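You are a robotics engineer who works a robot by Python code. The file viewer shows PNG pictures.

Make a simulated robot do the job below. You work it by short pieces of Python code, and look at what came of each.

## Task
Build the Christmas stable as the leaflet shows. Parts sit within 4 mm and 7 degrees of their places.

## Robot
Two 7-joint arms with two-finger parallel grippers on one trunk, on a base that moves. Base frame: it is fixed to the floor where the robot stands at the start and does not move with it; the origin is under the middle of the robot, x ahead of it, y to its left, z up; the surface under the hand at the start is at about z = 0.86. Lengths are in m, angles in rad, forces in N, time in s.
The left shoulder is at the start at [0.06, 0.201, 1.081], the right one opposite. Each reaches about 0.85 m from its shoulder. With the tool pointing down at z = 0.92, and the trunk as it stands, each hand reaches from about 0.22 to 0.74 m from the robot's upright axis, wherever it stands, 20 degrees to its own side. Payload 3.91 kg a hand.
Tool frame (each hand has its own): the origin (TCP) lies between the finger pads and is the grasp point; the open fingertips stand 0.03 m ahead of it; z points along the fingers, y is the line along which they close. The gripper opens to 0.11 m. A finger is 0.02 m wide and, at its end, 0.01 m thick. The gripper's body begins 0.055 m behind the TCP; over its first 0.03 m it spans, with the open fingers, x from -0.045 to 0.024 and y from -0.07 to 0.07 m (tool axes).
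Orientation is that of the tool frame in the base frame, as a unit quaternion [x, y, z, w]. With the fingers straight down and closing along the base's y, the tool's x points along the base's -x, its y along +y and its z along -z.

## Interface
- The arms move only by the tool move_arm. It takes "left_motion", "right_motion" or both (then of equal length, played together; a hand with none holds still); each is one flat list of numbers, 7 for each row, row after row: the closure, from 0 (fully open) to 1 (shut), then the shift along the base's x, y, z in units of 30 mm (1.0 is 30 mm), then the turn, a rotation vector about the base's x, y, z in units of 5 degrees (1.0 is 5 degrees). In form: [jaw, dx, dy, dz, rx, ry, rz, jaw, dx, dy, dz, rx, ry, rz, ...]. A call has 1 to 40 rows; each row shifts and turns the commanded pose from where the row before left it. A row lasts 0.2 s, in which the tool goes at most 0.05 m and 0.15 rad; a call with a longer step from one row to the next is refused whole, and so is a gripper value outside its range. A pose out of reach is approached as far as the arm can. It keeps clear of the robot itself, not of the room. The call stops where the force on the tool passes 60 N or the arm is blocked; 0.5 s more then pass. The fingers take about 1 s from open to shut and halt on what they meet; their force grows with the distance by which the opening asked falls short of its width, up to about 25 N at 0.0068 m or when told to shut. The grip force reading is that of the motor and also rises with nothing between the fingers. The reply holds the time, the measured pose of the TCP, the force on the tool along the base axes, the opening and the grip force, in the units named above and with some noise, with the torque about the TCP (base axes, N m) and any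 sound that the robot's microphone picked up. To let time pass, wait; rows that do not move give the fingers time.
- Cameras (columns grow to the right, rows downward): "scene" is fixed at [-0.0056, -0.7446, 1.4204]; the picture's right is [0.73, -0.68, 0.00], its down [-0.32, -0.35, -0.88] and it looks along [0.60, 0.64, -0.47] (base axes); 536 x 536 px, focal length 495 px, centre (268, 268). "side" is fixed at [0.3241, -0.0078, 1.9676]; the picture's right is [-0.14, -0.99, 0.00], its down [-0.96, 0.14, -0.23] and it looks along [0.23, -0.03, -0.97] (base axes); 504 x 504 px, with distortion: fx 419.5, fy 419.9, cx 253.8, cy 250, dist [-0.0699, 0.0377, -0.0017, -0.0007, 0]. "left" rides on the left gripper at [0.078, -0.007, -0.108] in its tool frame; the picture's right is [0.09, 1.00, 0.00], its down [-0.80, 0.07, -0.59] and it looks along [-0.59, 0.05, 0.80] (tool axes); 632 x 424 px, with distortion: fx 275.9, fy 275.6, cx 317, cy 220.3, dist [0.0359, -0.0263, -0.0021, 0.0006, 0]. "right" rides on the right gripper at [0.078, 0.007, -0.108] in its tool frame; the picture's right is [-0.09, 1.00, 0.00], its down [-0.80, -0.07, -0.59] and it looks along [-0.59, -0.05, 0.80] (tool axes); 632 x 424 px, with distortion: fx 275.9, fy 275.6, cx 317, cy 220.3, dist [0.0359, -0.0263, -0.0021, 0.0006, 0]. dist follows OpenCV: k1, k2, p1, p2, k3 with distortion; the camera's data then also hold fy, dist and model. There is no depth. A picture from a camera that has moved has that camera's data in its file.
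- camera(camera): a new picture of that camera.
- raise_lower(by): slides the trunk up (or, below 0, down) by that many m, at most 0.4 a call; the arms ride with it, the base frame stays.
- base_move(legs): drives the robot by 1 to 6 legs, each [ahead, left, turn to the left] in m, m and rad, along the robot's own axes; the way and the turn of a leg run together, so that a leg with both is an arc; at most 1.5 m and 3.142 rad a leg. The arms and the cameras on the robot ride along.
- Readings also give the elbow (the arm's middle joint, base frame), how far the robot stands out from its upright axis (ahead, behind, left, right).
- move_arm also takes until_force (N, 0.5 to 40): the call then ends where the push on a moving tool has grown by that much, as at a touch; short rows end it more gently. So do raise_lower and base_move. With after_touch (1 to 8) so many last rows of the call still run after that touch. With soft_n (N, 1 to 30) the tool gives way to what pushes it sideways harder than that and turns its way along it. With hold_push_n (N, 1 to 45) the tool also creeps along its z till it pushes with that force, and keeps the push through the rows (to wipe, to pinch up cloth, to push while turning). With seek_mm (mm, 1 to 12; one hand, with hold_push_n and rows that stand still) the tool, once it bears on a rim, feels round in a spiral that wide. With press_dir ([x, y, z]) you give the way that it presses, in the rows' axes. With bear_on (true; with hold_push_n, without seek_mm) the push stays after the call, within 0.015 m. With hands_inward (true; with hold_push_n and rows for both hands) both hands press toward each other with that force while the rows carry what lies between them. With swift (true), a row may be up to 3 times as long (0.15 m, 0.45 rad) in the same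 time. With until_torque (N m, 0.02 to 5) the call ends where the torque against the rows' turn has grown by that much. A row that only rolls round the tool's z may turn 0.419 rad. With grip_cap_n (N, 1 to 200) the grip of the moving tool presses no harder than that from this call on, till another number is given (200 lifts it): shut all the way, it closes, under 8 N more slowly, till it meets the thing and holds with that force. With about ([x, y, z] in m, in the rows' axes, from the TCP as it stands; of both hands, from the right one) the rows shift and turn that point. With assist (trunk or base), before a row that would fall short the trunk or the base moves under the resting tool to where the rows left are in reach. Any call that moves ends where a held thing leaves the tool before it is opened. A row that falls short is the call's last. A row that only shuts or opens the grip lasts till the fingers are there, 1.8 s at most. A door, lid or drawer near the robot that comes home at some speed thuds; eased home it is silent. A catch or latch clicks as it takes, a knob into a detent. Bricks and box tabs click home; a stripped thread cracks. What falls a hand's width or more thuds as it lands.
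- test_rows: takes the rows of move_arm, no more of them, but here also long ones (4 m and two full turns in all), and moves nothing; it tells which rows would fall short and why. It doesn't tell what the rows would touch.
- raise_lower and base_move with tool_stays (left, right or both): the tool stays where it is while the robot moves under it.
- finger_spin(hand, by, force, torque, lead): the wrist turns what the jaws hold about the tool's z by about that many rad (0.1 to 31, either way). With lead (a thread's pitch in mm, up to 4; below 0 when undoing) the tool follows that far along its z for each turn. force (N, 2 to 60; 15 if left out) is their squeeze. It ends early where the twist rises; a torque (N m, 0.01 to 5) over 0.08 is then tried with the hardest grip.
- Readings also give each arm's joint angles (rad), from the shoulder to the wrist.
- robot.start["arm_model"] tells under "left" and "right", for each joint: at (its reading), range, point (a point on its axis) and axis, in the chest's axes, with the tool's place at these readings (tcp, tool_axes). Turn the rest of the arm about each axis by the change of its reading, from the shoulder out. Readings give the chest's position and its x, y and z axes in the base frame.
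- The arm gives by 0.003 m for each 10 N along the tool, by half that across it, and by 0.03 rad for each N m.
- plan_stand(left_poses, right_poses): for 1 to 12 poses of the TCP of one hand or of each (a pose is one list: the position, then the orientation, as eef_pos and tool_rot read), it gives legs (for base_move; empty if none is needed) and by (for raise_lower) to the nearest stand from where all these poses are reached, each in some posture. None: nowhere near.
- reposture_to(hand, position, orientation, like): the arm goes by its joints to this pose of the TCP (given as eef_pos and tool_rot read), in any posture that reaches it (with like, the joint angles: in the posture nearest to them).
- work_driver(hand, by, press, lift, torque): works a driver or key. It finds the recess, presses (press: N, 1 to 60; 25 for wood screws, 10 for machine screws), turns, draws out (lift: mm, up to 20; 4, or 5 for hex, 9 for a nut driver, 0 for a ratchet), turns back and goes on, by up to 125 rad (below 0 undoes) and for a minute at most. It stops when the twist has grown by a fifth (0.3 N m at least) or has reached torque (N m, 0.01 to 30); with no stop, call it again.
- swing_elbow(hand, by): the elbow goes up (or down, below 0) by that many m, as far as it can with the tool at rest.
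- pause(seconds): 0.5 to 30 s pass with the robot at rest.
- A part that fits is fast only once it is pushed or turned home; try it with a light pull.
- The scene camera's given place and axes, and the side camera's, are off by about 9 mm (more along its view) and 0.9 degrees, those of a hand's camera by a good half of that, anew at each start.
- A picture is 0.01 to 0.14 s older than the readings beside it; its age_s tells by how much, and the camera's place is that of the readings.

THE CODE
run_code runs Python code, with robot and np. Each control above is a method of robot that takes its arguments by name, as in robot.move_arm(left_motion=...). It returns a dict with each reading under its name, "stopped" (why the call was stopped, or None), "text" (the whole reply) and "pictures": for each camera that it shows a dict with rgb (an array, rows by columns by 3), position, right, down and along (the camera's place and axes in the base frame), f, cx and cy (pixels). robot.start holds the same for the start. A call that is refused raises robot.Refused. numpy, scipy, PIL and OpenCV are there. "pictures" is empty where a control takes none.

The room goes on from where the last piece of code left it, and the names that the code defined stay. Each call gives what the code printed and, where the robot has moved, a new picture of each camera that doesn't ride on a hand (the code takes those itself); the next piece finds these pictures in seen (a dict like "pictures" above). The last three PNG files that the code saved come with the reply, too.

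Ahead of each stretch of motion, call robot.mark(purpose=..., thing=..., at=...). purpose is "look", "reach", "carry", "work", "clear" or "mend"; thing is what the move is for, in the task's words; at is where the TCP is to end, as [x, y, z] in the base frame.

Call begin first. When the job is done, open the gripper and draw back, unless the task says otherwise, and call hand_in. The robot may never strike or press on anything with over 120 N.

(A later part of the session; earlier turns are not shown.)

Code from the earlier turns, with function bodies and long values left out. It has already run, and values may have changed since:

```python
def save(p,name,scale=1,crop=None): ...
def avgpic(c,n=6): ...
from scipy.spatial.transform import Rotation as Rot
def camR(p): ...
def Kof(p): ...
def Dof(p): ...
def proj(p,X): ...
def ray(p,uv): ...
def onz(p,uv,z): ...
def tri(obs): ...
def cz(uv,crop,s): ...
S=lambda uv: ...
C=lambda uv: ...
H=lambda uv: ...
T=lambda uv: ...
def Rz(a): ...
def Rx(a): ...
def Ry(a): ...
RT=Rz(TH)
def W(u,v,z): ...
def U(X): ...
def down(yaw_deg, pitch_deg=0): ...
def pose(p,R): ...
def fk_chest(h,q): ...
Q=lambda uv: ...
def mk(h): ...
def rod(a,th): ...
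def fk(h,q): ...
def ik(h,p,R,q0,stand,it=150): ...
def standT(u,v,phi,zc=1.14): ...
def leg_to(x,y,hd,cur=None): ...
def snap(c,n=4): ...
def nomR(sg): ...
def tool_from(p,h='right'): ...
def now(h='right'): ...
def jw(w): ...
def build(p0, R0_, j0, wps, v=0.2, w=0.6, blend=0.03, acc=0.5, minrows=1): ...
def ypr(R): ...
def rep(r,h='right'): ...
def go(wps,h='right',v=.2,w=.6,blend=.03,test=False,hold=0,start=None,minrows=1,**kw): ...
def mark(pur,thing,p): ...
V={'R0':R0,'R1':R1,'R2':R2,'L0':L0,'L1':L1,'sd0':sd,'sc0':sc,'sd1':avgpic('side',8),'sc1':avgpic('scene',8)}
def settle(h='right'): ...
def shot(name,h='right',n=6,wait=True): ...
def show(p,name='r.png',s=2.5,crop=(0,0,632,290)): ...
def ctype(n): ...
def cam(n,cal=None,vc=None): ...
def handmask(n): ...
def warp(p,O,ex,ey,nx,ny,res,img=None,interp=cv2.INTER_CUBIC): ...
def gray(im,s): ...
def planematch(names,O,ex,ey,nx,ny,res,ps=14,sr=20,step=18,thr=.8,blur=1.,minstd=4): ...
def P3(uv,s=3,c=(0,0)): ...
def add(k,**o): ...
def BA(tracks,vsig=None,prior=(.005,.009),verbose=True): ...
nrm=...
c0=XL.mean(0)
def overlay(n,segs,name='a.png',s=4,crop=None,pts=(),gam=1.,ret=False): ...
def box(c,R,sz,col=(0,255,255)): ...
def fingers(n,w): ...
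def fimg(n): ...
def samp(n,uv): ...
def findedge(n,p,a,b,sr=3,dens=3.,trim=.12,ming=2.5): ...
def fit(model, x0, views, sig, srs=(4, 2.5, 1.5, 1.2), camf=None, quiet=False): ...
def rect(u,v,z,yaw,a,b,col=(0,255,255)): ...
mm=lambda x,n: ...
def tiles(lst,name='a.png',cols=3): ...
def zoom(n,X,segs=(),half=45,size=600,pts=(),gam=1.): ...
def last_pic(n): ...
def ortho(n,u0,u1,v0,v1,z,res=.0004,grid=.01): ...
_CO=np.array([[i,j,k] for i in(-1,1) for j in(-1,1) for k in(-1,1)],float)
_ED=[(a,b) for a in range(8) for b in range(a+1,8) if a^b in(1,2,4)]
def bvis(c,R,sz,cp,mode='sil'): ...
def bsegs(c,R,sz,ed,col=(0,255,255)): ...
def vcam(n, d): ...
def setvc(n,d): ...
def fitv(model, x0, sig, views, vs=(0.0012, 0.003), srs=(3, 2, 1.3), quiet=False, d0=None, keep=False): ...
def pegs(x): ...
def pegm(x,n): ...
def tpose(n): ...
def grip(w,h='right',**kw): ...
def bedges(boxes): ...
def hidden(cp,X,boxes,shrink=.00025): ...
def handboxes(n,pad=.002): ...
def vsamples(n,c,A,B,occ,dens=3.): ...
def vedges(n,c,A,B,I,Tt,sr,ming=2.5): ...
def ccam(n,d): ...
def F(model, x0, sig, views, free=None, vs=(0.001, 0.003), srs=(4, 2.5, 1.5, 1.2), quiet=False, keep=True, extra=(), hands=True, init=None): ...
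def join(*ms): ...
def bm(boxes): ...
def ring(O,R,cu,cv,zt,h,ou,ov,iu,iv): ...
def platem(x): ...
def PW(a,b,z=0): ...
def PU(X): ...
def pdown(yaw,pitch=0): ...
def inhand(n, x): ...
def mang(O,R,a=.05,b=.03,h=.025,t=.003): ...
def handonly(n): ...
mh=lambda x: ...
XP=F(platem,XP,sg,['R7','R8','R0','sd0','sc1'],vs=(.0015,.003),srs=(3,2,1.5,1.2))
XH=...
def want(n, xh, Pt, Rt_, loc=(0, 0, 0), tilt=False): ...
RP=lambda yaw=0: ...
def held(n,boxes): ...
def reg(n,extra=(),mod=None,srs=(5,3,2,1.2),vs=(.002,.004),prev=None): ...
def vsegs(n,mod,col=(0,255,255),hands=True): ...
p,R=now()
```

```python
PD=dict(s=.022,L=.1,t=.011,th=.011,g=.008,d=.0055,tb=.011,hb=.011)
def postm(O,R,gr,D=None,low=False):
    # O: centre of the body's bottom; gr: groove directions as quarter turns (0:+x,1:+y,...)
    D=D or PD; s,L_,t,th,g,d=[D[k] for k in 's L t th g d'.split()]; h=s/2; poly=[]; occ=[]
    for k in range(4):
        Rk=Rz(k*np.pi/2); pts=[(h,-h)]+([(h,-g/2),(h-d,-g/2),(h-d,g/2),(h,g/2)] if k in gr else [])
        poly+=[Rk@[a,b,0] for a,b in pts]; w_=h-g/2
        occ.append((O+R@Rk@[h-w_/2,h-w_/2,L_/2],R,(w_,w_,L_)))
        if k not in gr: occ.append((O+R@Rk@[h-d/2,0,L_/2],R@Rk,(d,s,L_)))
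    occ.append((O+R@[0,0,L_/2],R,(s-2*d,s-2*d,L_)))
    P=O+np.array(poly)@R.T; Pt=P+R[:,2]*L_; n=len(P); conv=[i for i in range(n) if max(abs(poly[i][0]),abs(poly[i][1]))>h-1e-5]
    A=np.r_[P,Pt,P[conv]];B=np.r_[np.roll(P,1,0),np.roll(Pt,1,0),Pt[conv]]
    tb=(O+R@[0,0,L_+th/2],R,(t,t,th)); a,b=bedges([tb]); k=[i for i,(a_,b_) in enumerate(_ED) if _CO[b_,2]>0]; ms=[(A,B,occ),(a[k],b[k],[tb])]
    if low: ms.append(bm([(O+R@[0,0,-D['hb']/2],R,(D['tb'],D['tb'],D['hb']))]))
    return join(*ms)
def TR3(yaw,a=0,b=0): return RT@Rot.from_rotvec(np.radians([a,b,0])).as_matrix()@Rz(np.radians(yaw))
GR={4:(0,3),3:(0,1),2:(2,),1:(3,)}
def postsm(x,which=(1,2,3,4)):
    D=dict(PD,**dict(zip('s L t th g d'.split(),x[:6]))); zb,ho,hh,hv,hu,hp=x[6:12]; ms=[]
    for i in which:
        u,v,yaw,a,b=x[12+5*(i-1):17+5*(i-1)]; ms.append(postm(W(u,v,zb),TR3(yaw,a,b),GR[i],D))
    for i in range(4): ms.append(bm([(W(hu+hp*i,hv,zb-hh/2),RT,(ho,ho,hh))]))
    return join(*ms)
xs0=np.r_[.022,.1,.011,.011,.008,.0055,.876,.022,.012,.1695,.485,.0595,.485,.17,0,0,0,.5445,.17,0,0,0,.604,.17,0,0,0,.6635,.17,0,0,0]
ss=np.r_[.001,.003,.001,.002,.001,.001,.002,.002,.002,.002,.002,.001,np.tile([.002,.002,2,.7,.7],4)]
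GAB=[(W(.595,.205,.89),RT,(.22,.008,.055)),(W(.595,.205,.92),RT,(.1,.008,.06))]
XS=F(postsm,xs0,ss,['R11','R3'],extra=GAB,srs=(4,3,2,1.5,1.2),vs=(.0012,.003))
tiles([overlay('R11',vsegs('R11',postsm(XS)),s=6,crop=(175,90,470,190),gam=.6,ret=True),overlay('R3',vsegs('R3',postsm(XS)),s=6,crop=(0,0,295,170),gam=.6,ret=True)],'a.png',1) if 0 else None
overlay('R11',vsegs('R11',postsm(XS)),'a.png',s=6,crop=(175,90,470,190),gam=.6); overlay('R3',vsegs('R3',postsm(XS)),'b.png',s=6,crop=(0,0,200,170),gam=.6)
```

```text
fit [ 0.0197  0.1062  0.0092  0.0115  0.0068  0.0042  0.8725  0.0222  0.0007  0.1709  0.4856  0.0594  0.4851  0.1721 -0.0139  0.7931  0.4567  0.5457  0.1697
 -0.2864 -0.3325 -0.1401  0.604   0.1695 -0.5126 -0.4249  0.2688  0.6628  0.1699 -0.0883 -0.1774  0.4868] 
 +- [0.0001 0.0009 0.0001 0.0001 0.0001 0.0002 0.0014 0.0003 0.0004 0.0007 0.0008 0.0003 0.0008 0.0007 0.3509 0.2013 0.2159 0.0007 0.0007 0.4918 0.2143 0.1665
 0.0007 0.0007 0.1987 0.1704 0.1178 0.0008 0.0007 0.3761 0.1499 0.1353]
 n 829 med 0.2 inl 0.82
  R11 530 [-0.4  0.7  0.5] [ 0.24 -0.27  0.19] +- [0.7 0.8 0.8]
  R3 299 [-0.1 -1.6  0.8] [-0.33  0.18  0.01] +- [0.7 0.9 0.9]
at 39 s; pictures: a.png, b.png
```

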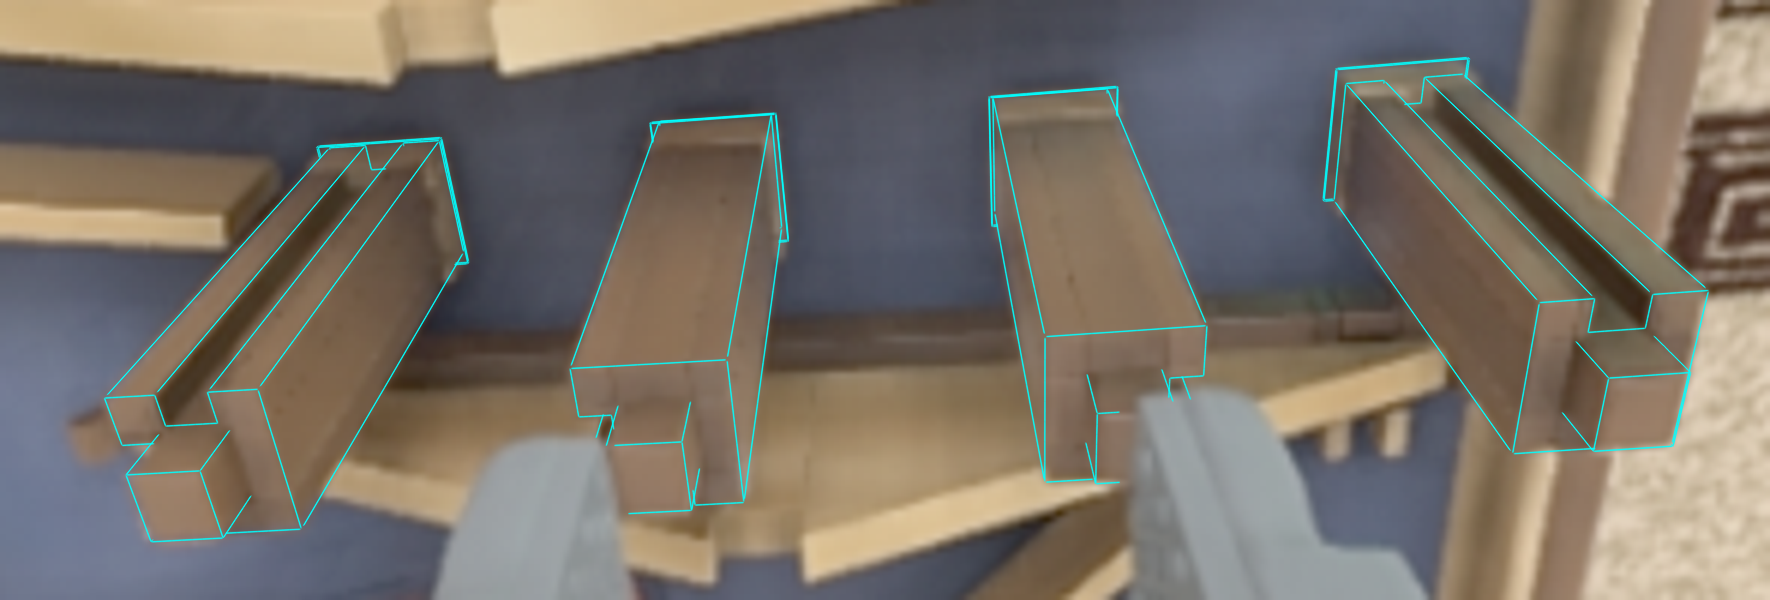

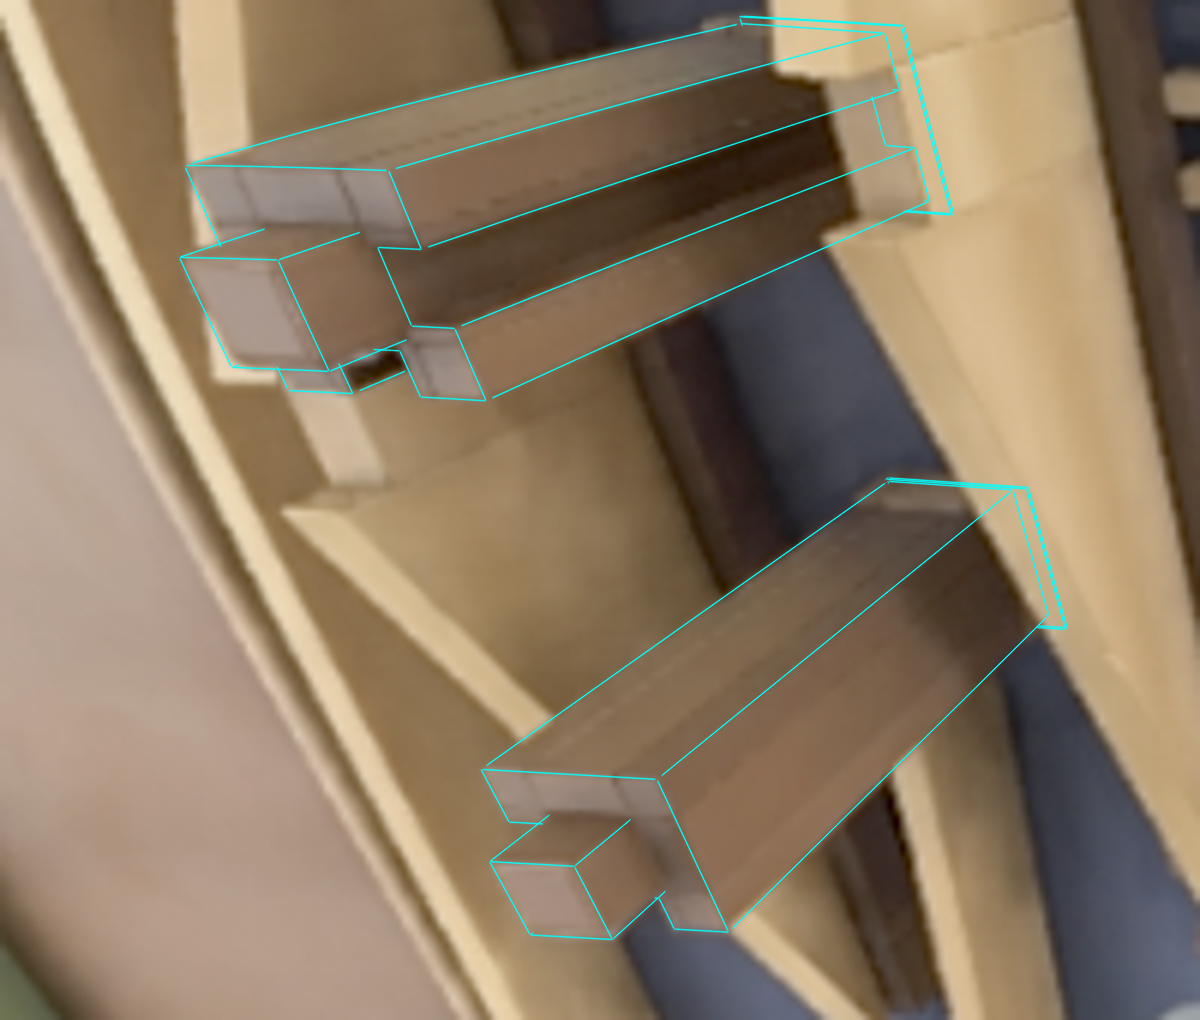

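```python
xs0=XS.copy(); xs0[:12]=[.02,.1,.0093,.012,.007,.0048,.878,.02,.015,.17,.485,.0595]; xs0[12:]=np.concatenate([[.485+.0595*i,.17,0,0,0] for i in range(4)])
ss[:9]=[.0003,.002,.0005,.001,.0005,.0005,.002,.001,.001]
XS=F(postsm,xs0,ss,['R11','R3'],extra=GAB,srs=(2.5,2,1.5,1.2),vs=(.0012,.003))
PD.update(s=.02,L=.1,t=.0093,th=.012,g=.007,d=.0048)
overlay('R11',vsegs('R11',postsm(XS)),'a.png',s=6,crop=(175,90,470,190),gam=.6)
r=go([(W(.663,.169,1.035),down(90),jw(.04))],start=tpose('R11'),hold=2)
last_pic('R12'); reg('R12',mod=postsm(XS),prev='R11')
overlay('R12',vsegs('R12',postsm(XS)),'b.png',s=3,gam=.6)
```

```text
fit [ 0.0197  0.1019  0.0092  0.0116  0.0067  0.004   0.8761  0.0209  0.0137  0.1694  0.484   0.0605  0.4848  0.1727 -0.0035  0.9207  0.7281  0.5461  0.1689
 -0.1682 -0.9825 -0.2669  0.6042  0.1689 -0.6511 -0.8955  0.2501  0.6632  0.1703 -0.131  -0.1593  0.4402] 
 +- [0.0001 0.0007 0.0001 0.0001 0.0001 0.0002 0.0014 0.0003 0.0007 0.0007 0.0008 0.0003 0.0008 0.0007 0.346  0.1746 0.1621 0.0007 0.0007 0.4887 0.2041 0.1625
 0.0007 0.0007 0.2    0.1584 0.1178 0.0008 0.0007 0.3777 0.1458 0.1364]
 n 787 med 0.21 inl 0.79
  R11 490 [-0.   1.  -0.1] [ 0.25 -0.22  0.18] +- [0.7 0.8 0.8]
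  R3 297 [-0.1 -1.1  0.8] [-0.24  0.22  0.05] +- [0.7 0.9 0.9]
t 40.0 uvz [0.6654 0.1674 1.0362] ypr [89.71 -0.26 -0.05] F [-1.   0.2  0.2] T [-0.01 -0.03 -0.01] w 0.0409 g 0.0 q [ 1.42  0.27  0.88  1.84 -0.6   1.01 -0.5 ] stop None right joints allow a turn about the tool's z of: [3.665, -2.967]
 n 625 med 0.36 inl 0.65
  R12 625 [-2.6  0.2 -0.1] [ 0.44 -0.33 -0.1 ] +- [0.1 0.1 0.1]
at 40 s; pictures: scene, side, a.png, b.png
```

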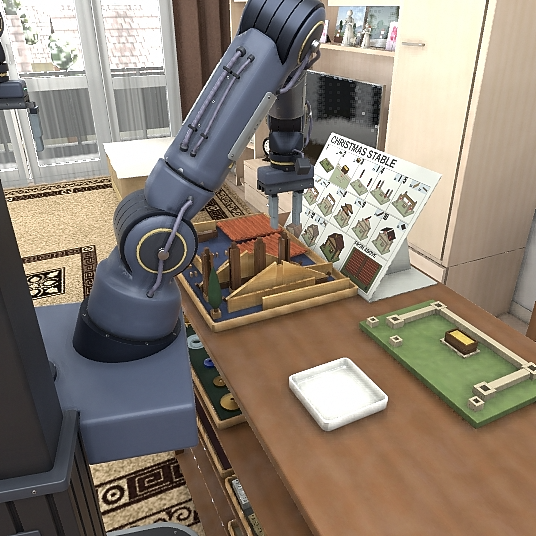

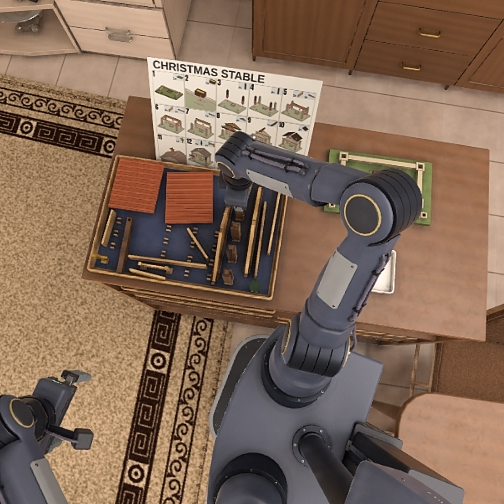

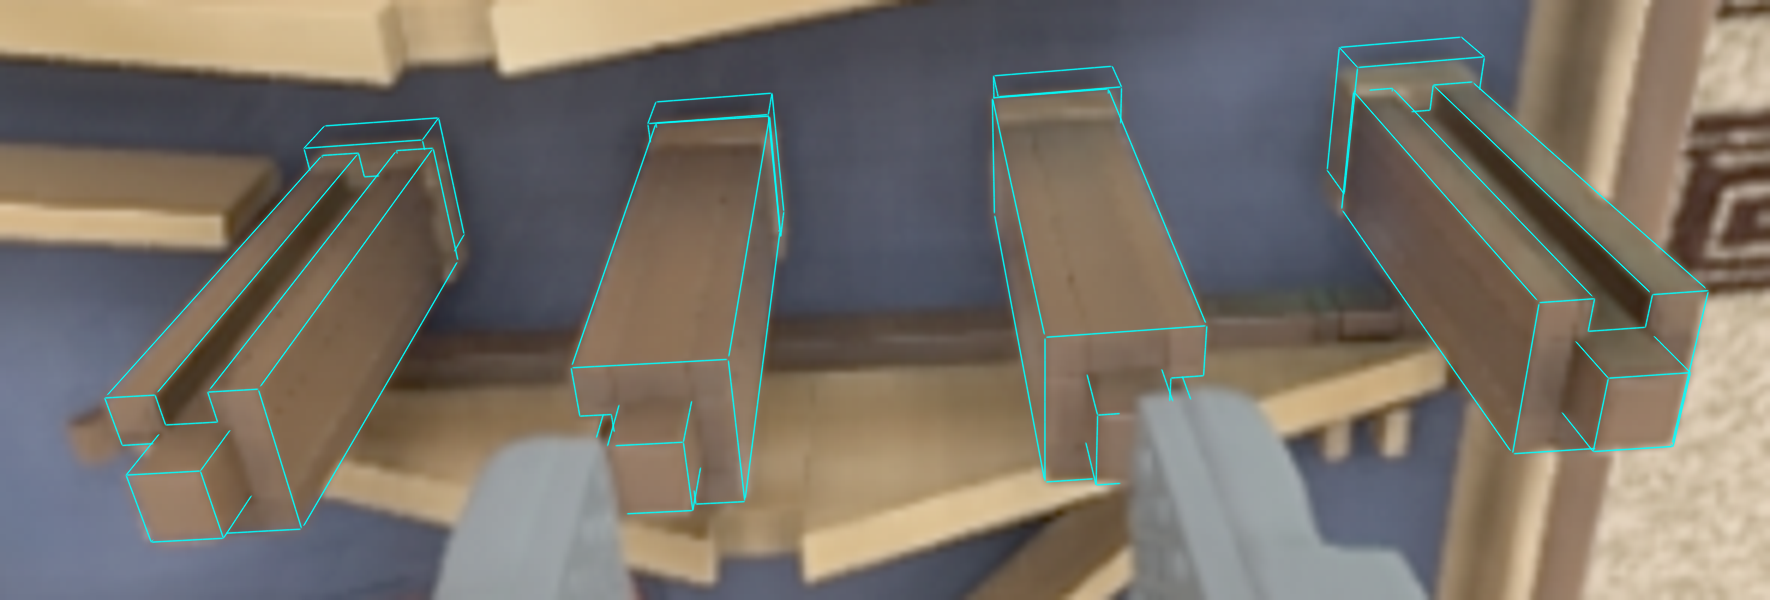

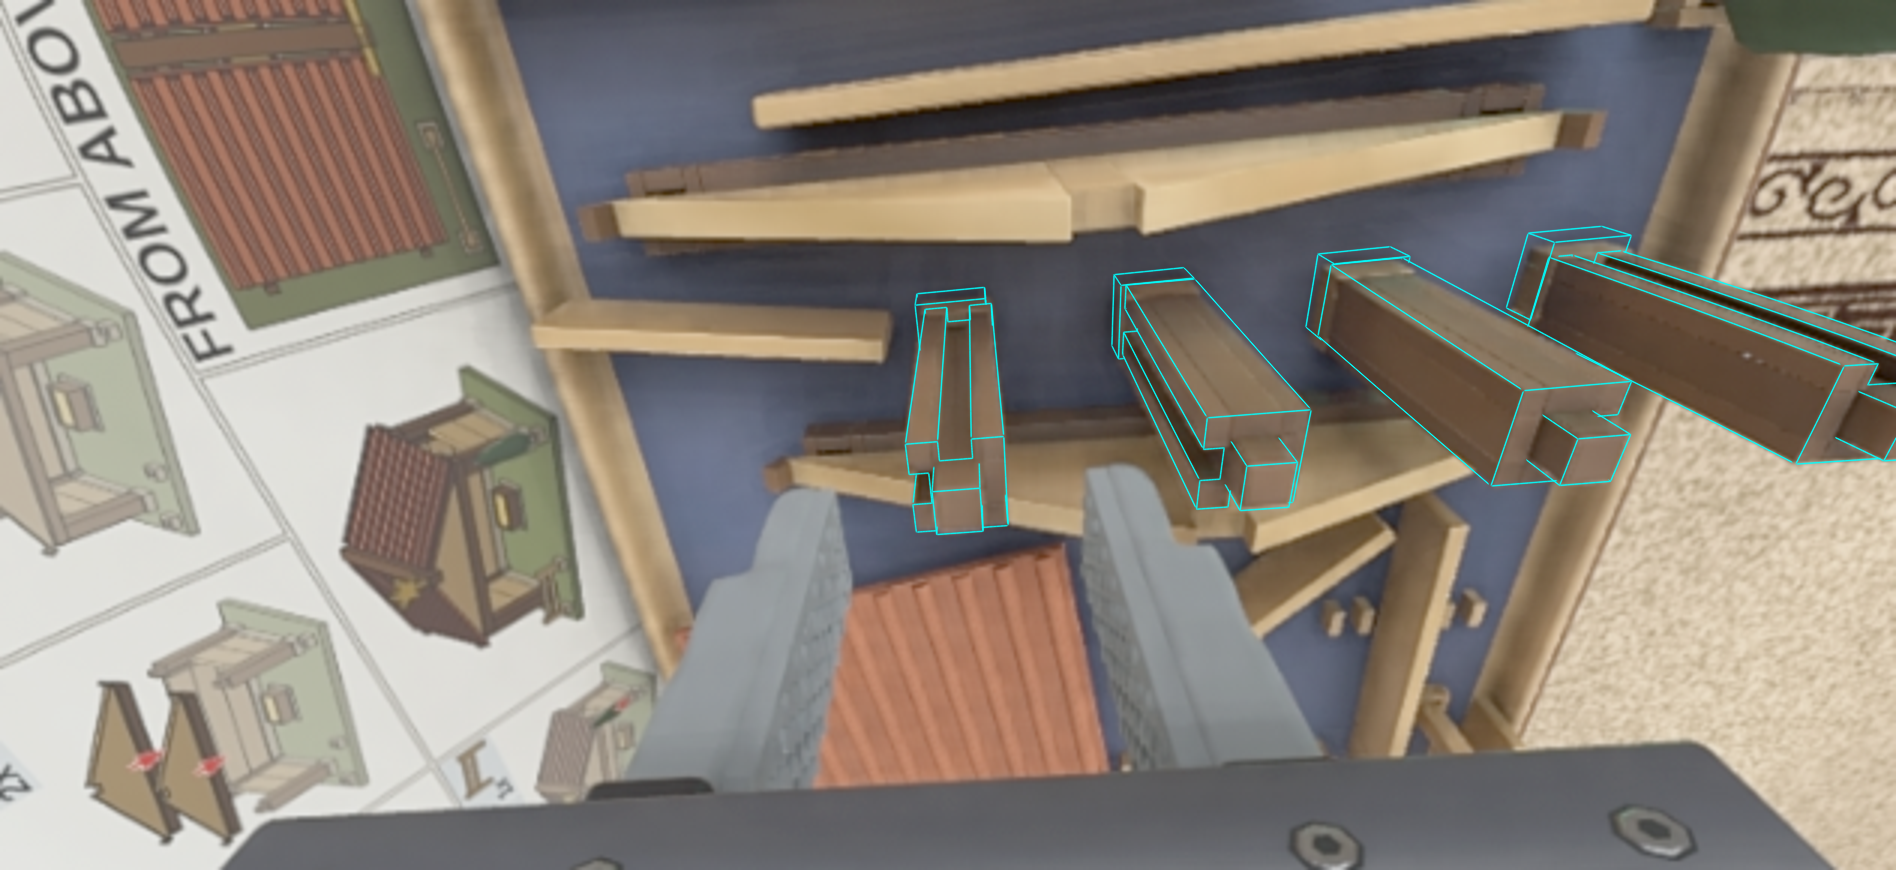

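```python
tiles([overlay('R12',[],s=10,crop=(290,80,450,130),gam=.6,ret=True),overlay('R11',[],s=10,crop=(215,95,375,145),gam=.6,ret=True),overlay('R3',[],s=10,crop=(100,60,260,110),gam=.6,ret=True)],'a.png',1)
tiles([ortho(n,.44,.80,.05,.25,.863,res=.0004) for n in ['R11','R12','R1']],'b.png',3)
```

```text
at 40 s; pictures: a.png, b.png
```

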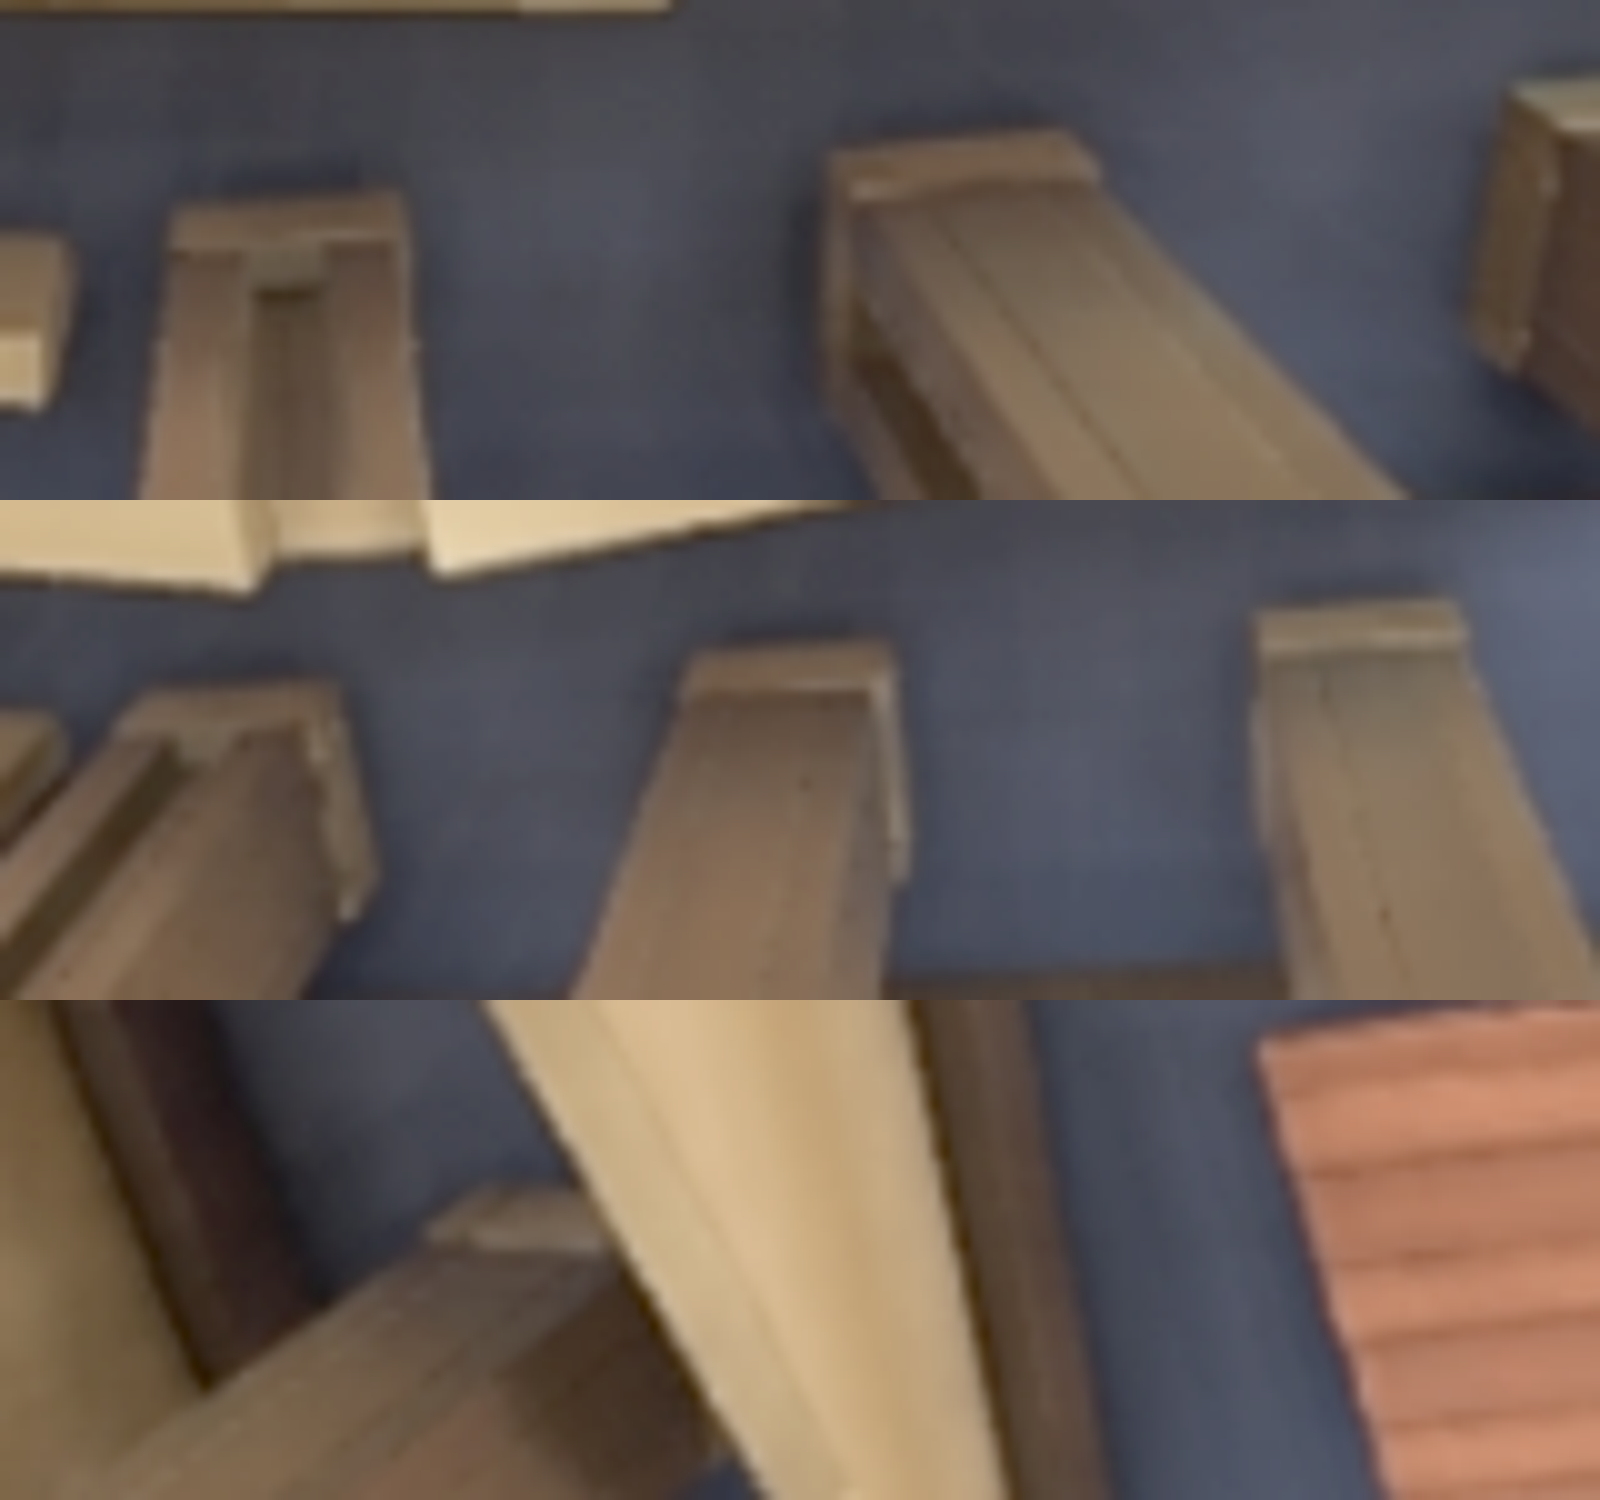

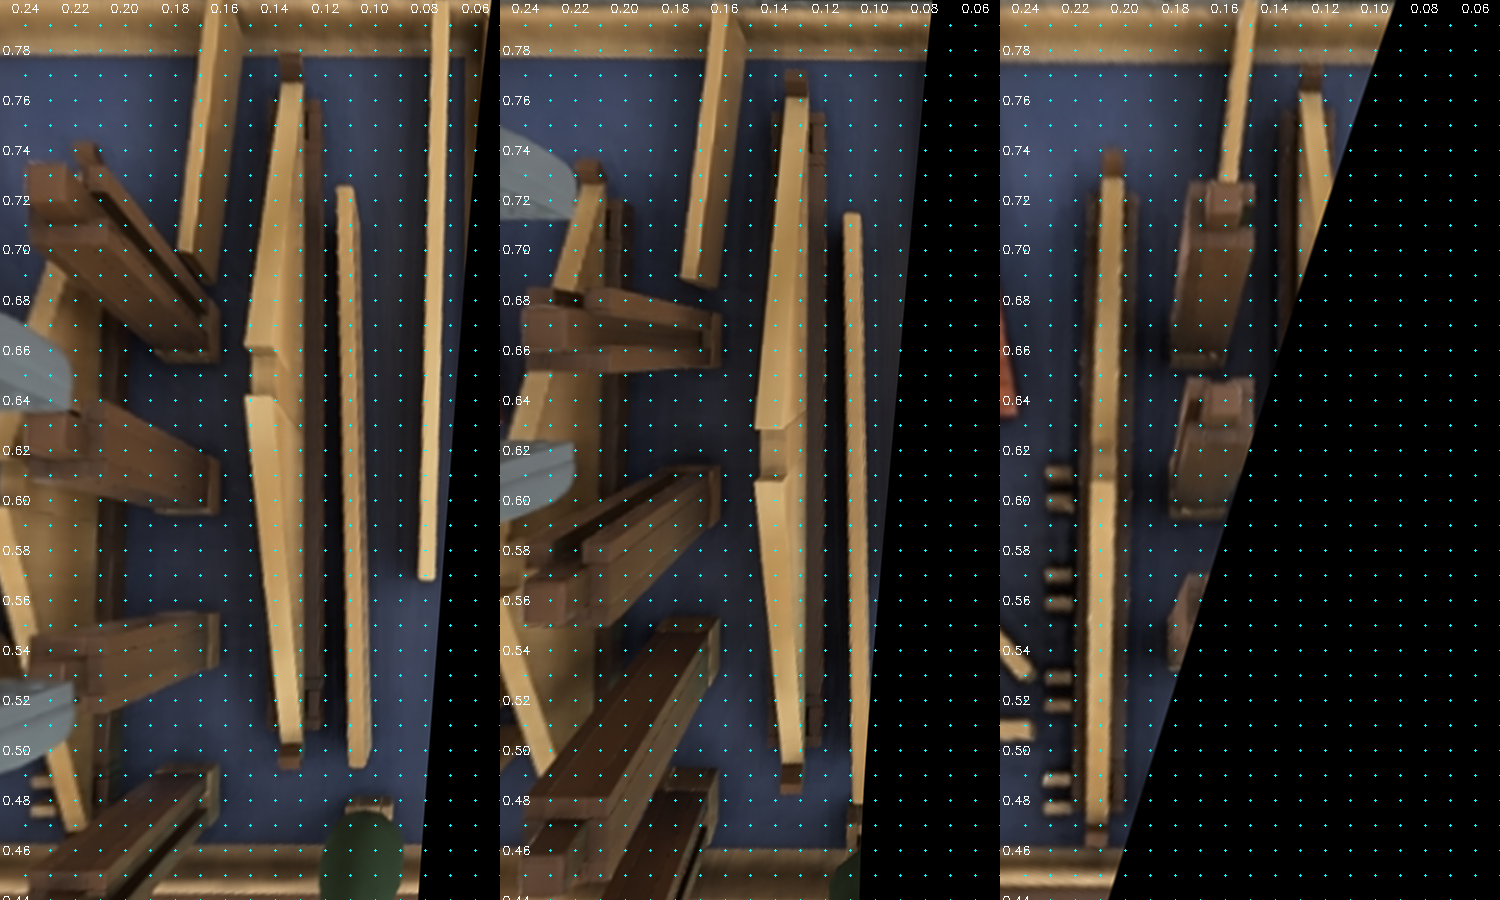

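```python
xs0=XS.copy(); xs0[:12]=[.02,.1,.0093,.012,.007,.0048,.878,.0205,.013,.172,.484,.06]; xs0[12:]=np.concatenate([[.484+.06*i,.172,0,.5,0] for i in range(4)])
XS=F(postsm,xs0,ss,['R11','R12','R3'],extra=GAB,srs=(3,2,1.5,1.2),vs=(.0012,.003))
overlay('R11',vsegs('R11',postsm(XS)),'a.png',s=6,crop=(175,90,470,190),gam=.6)
overlay('R12',vsegs('R12',postsm(XS)),'b.png',s=5,crop=(280,70,632,190),gam=.6)
```

```text
fit [ 0.02    0.0968  0.0093  0.0115  0.0067  0.0043  0.8785  0.0214  0.0154  0.1719  0.4834  0.0605  0.4841  0.1715  0.0829  0.2325  0.243   0.5445  0.1715
  0.5265  0.3524  0.3084  0.605   0.1714 -0.2363  0.2583  0.1751  0.6649  0.1713 -0.2157  0.2258  0.2845] 
 +- [0.0001 0.0005 0.0001 0.0001 0.0001 0.0001 0.0012 0.0001 0.0002 0.0006 0.0007 0.0002 0.0007 0.0006 0.1707 0.1113 0.1312 0.0006 0.0006 0.1982 0.1169 0.1146
 0.0006 0.0006 0.1627 0.1185 0.0897 0.0007 0.0006 0.2549 0.1164 0.0952]
 n 1559 med 0.22 inl 0.83
  R11 503 [ 0.5 -0.   0.2] [0.16 0.09 0.31] +- [0.6 0.7 0.7]
  R12 760 [-0.8  0.3 -0.8] [ 0.22 -0.01  0.31] +- [0.6 0.6 0.7]
  R3 296 [-0.4  0.6  0.4] [-0.08 -0.03  0.09] +- [0.6 0.8 0.7]
at 40 s; pictures: a.png, b.png
```

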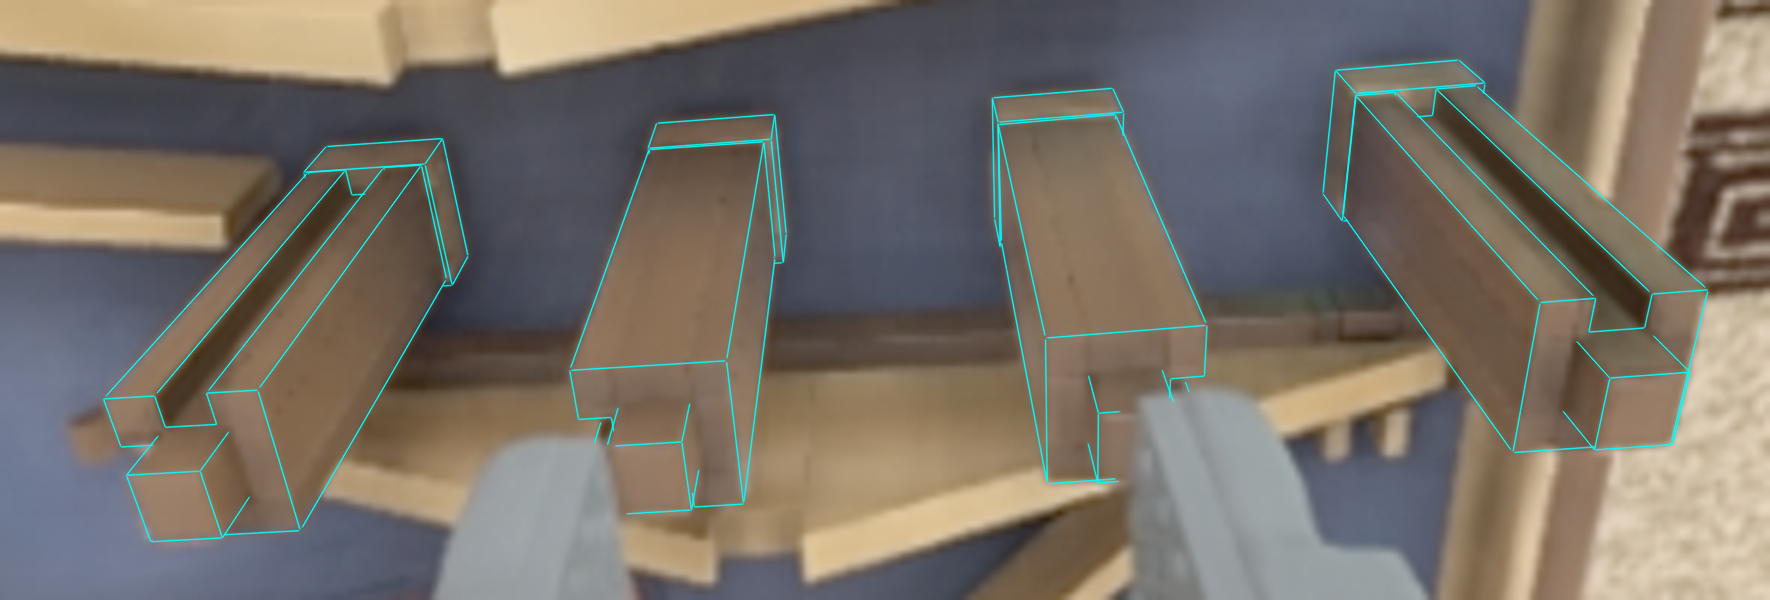

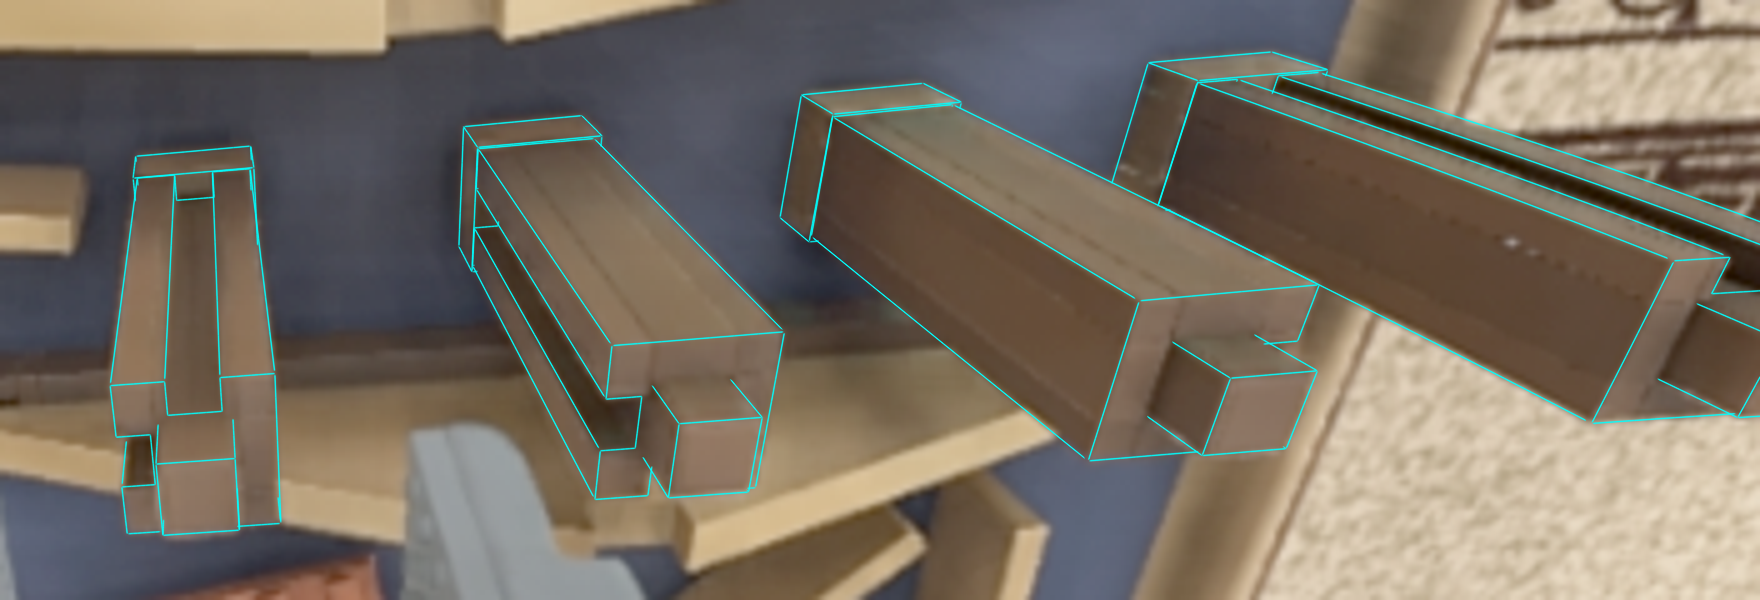

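```python
PD.update(L=.0965,d=.0045)
def onplane(p,uv,O,nrm):
    d=ray(p,uv)[0]; return p['position']+d*((O-p['position'])@nrm)/(d@nrm)
for n,uv in [('R7',P3((1409,556))),('R7',P3((1421,752))),('R2',(631-1630/3,299-110/3)),('R2',(631-1765/3,299-895/3)),('sd0',(323,81.5)),('sd0',(302,183.5)),('sc0',(442,174.5)),('sd0',(147.5,57))]: print(n,U(onplane(cam(n),uv,c0,nrm)))
def toolsegs(p,R):
    s=box(p+R@[-.0105,0,-.07],R,np.array([.069,.14,.03]))+box(p+R@[0,0,-.11],R,np.array([.07,.16,.05]),(255,255,0))+box(p+R@[.078,.007,-.108],R,np.array([.01,.01,.01]),(255,0,255))
    return s+sum([box(p+R@np.array([0,k*.06,0]),R,np.array([.02,.01,.06]),(255,255,0)) for k in(-1,1)],[])
p,R=tool_from(V['R0']); 
V['sc3']=avgpic('scene'); V['sd3']=avgpic('side')
tiles([overlay('sc0',toolsegs(p,R),s=5,crop=(180,70,340,260),ret=True),overlay('sc3',toolsegs(*tpose('R12')),s=8,crop=(235,120,345,240),ret=True)],'a.png',2)
pl_,Rl_=now('left'); overlay('sd3',toolsegs(pl_,Rl_),'b.png',s=7,crop=(0,360,110,470))
```

```text
R7 [0.7883 0.0128 0.8671]
R7 [0.8276 0.0127 0.9342]
R2 [0.9041 0.0149 1.0649]
R2 [0.7941 0.0177 0.8771]
sd0 [0.9382 0.0128 1.123 ]
sd0 [0.7879 0.0131 0.8664]
sc0 [0.9384 0.0119 1.1233]
sd0 [0.9392 0.4299 1.1247]
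at 40 s; pictures: a.png, b.png
```

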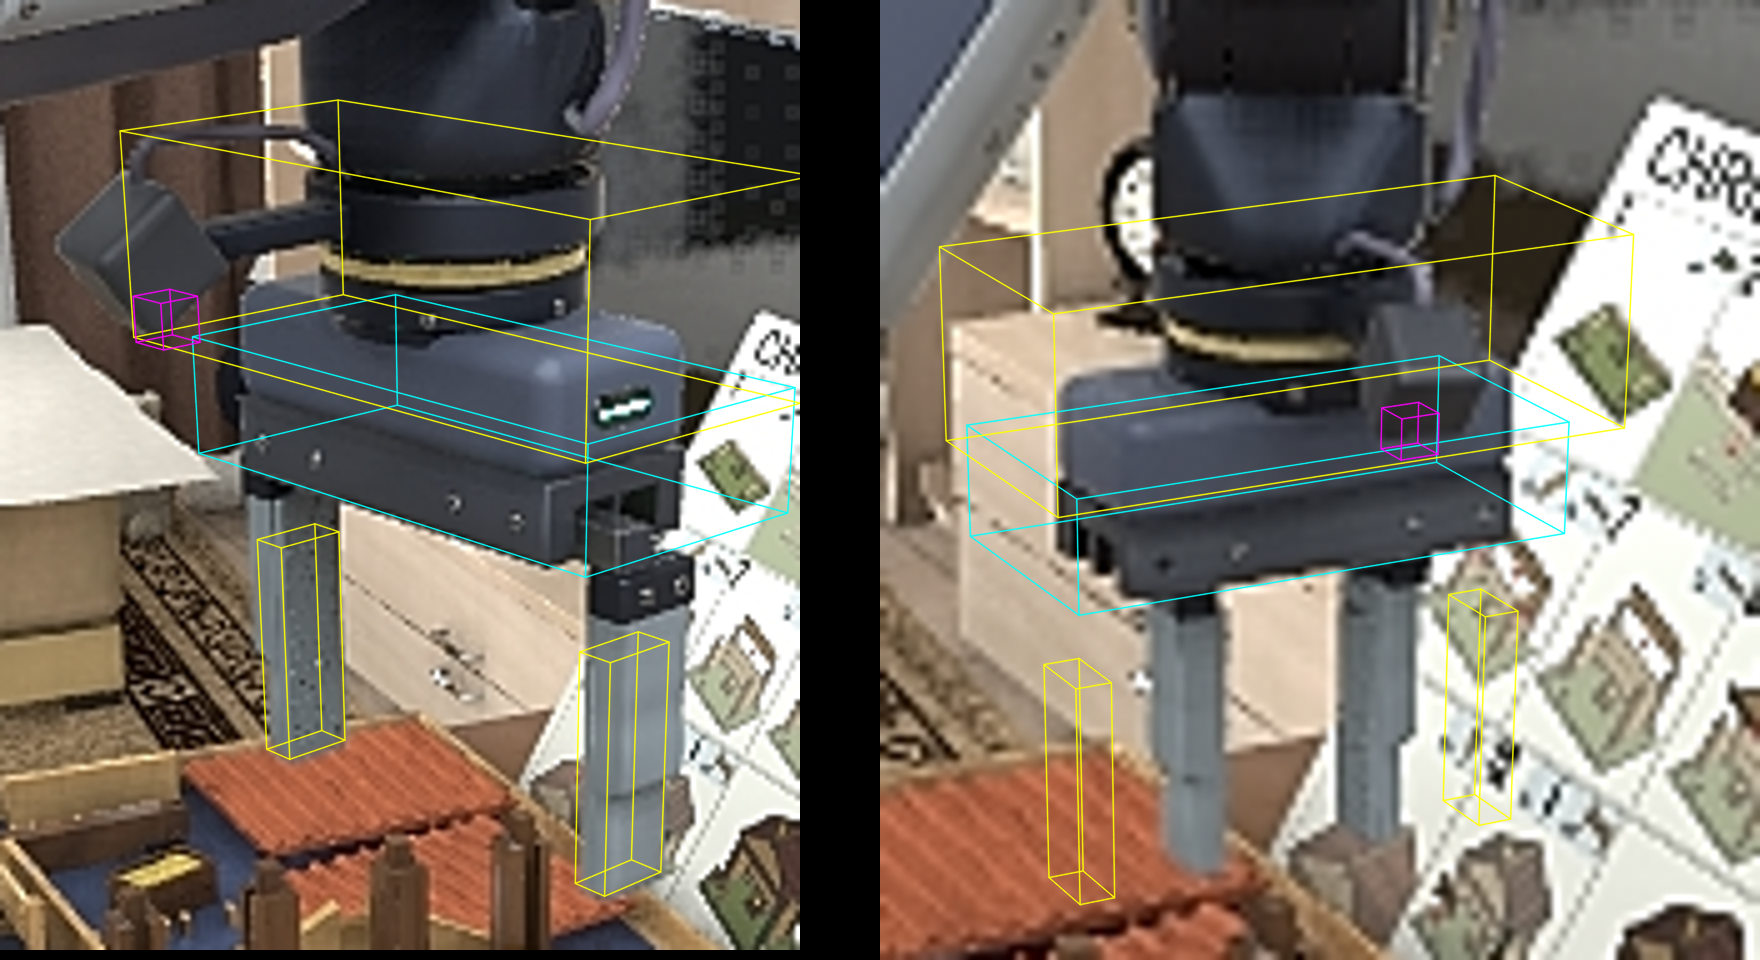

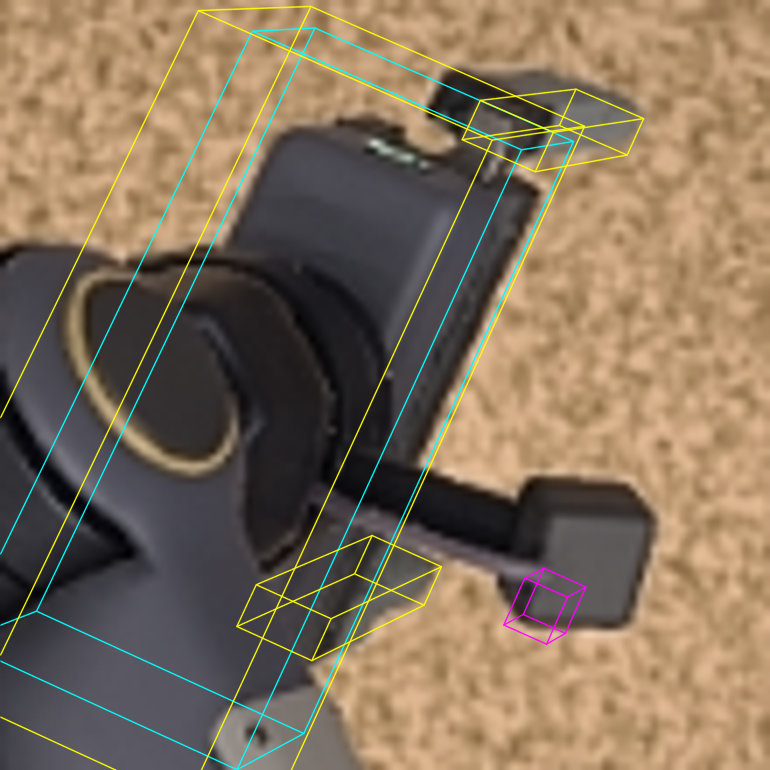

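```python
def posttop(i,z):
    u,v,yaw,a,b=XS[12+5*(i-1):17+5*(i-1)]; return W(u,v,XS[6])+TR3(yaw,a,b)[:,2]*(z-XS[6])
pg=posttop(4,.965)
r=go([(pg+[0,0,.035],down(90),None),(pg,down(90),None)],v=.1,start=tpose('R12'))
r=grip(.01); last_pic('R13')
assert .017<r['right_gripper_width']<.022 and not r['stopped']
p,R=now(); mark('carry','back post',PW(.055,.11,.087))
r=go([(p+[0,0,.02],None,None)],v=.05)
assert np.linalg.norm(r['right_wrist_force'])<4
r=go([(p+[0,0,.115],None,None),(W(.74,-.05,1.08),down(30),None),(PW(.055,.11,.135),pdown(0),None)],v=.22,blend=.05,hold=2)
last_pic('R14'); overlay('R13',[],'a.png',3,gam=.7); overlay('R14',vsegs('R14',platem(XP)),'b.png',3,gam=.7)
```

```text
t 41.7 uvz [0.6634 0.1716 0.9657] ypr [89.72 -0.05 -0.01] F [ 0.1  0.7 -1. ] T [-0.01  0.01 -0.01] w 0.0409 g 0.0 q [ 1.32  0.44  0.76  1.88 -0.79  0.87 -0.35] stop None right joints allow a turn about the tool's z of: [4.887, -2.967]
t 42.5 uvz [0.6654 0.1726 0.9654] ypr [89.7  -0.07 -0.23] F [ 2.5 -0.2 -0.5] T [ 0.05 -0.15 -0.03] w 0.0198 g 24.3 q [ 1.32  0.44  0.76  1.88 -0.79  0.87 -0.35] stop None right joints allow a turn about the tool's z of: [4.887, -2.967]
t 43.7 uvz [0.6636 0.172  0.985 ] ypr [89.79 -0.29  0.04] F [ 1.  -0.4 -0.6] T [0.03 0.02 0.  ] w 0.0199 g 23.8 q [ 1.34  0.39  0.78  1.87 -0.73  0.91 -0.39] stop None right joints allow a turn about the tool's z of: [3.665, -2.967]
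t 47.9 uvz [ 0.8809 -0.0914  1.0258] ypr [0.83 0.42 0.11] F [-1.1 -1.5 -0.4] T [ 0.01  0.01 -0.03] w 0.0199 g 24.4 q [ 1.7   0.52  0.44  1.14 -0.31  1.17  0.06] stop None right joints allow a turn about the tool's z of: [3.142, -3.316]
at 48 s; pictures: scene, side, a.png, b.png
```

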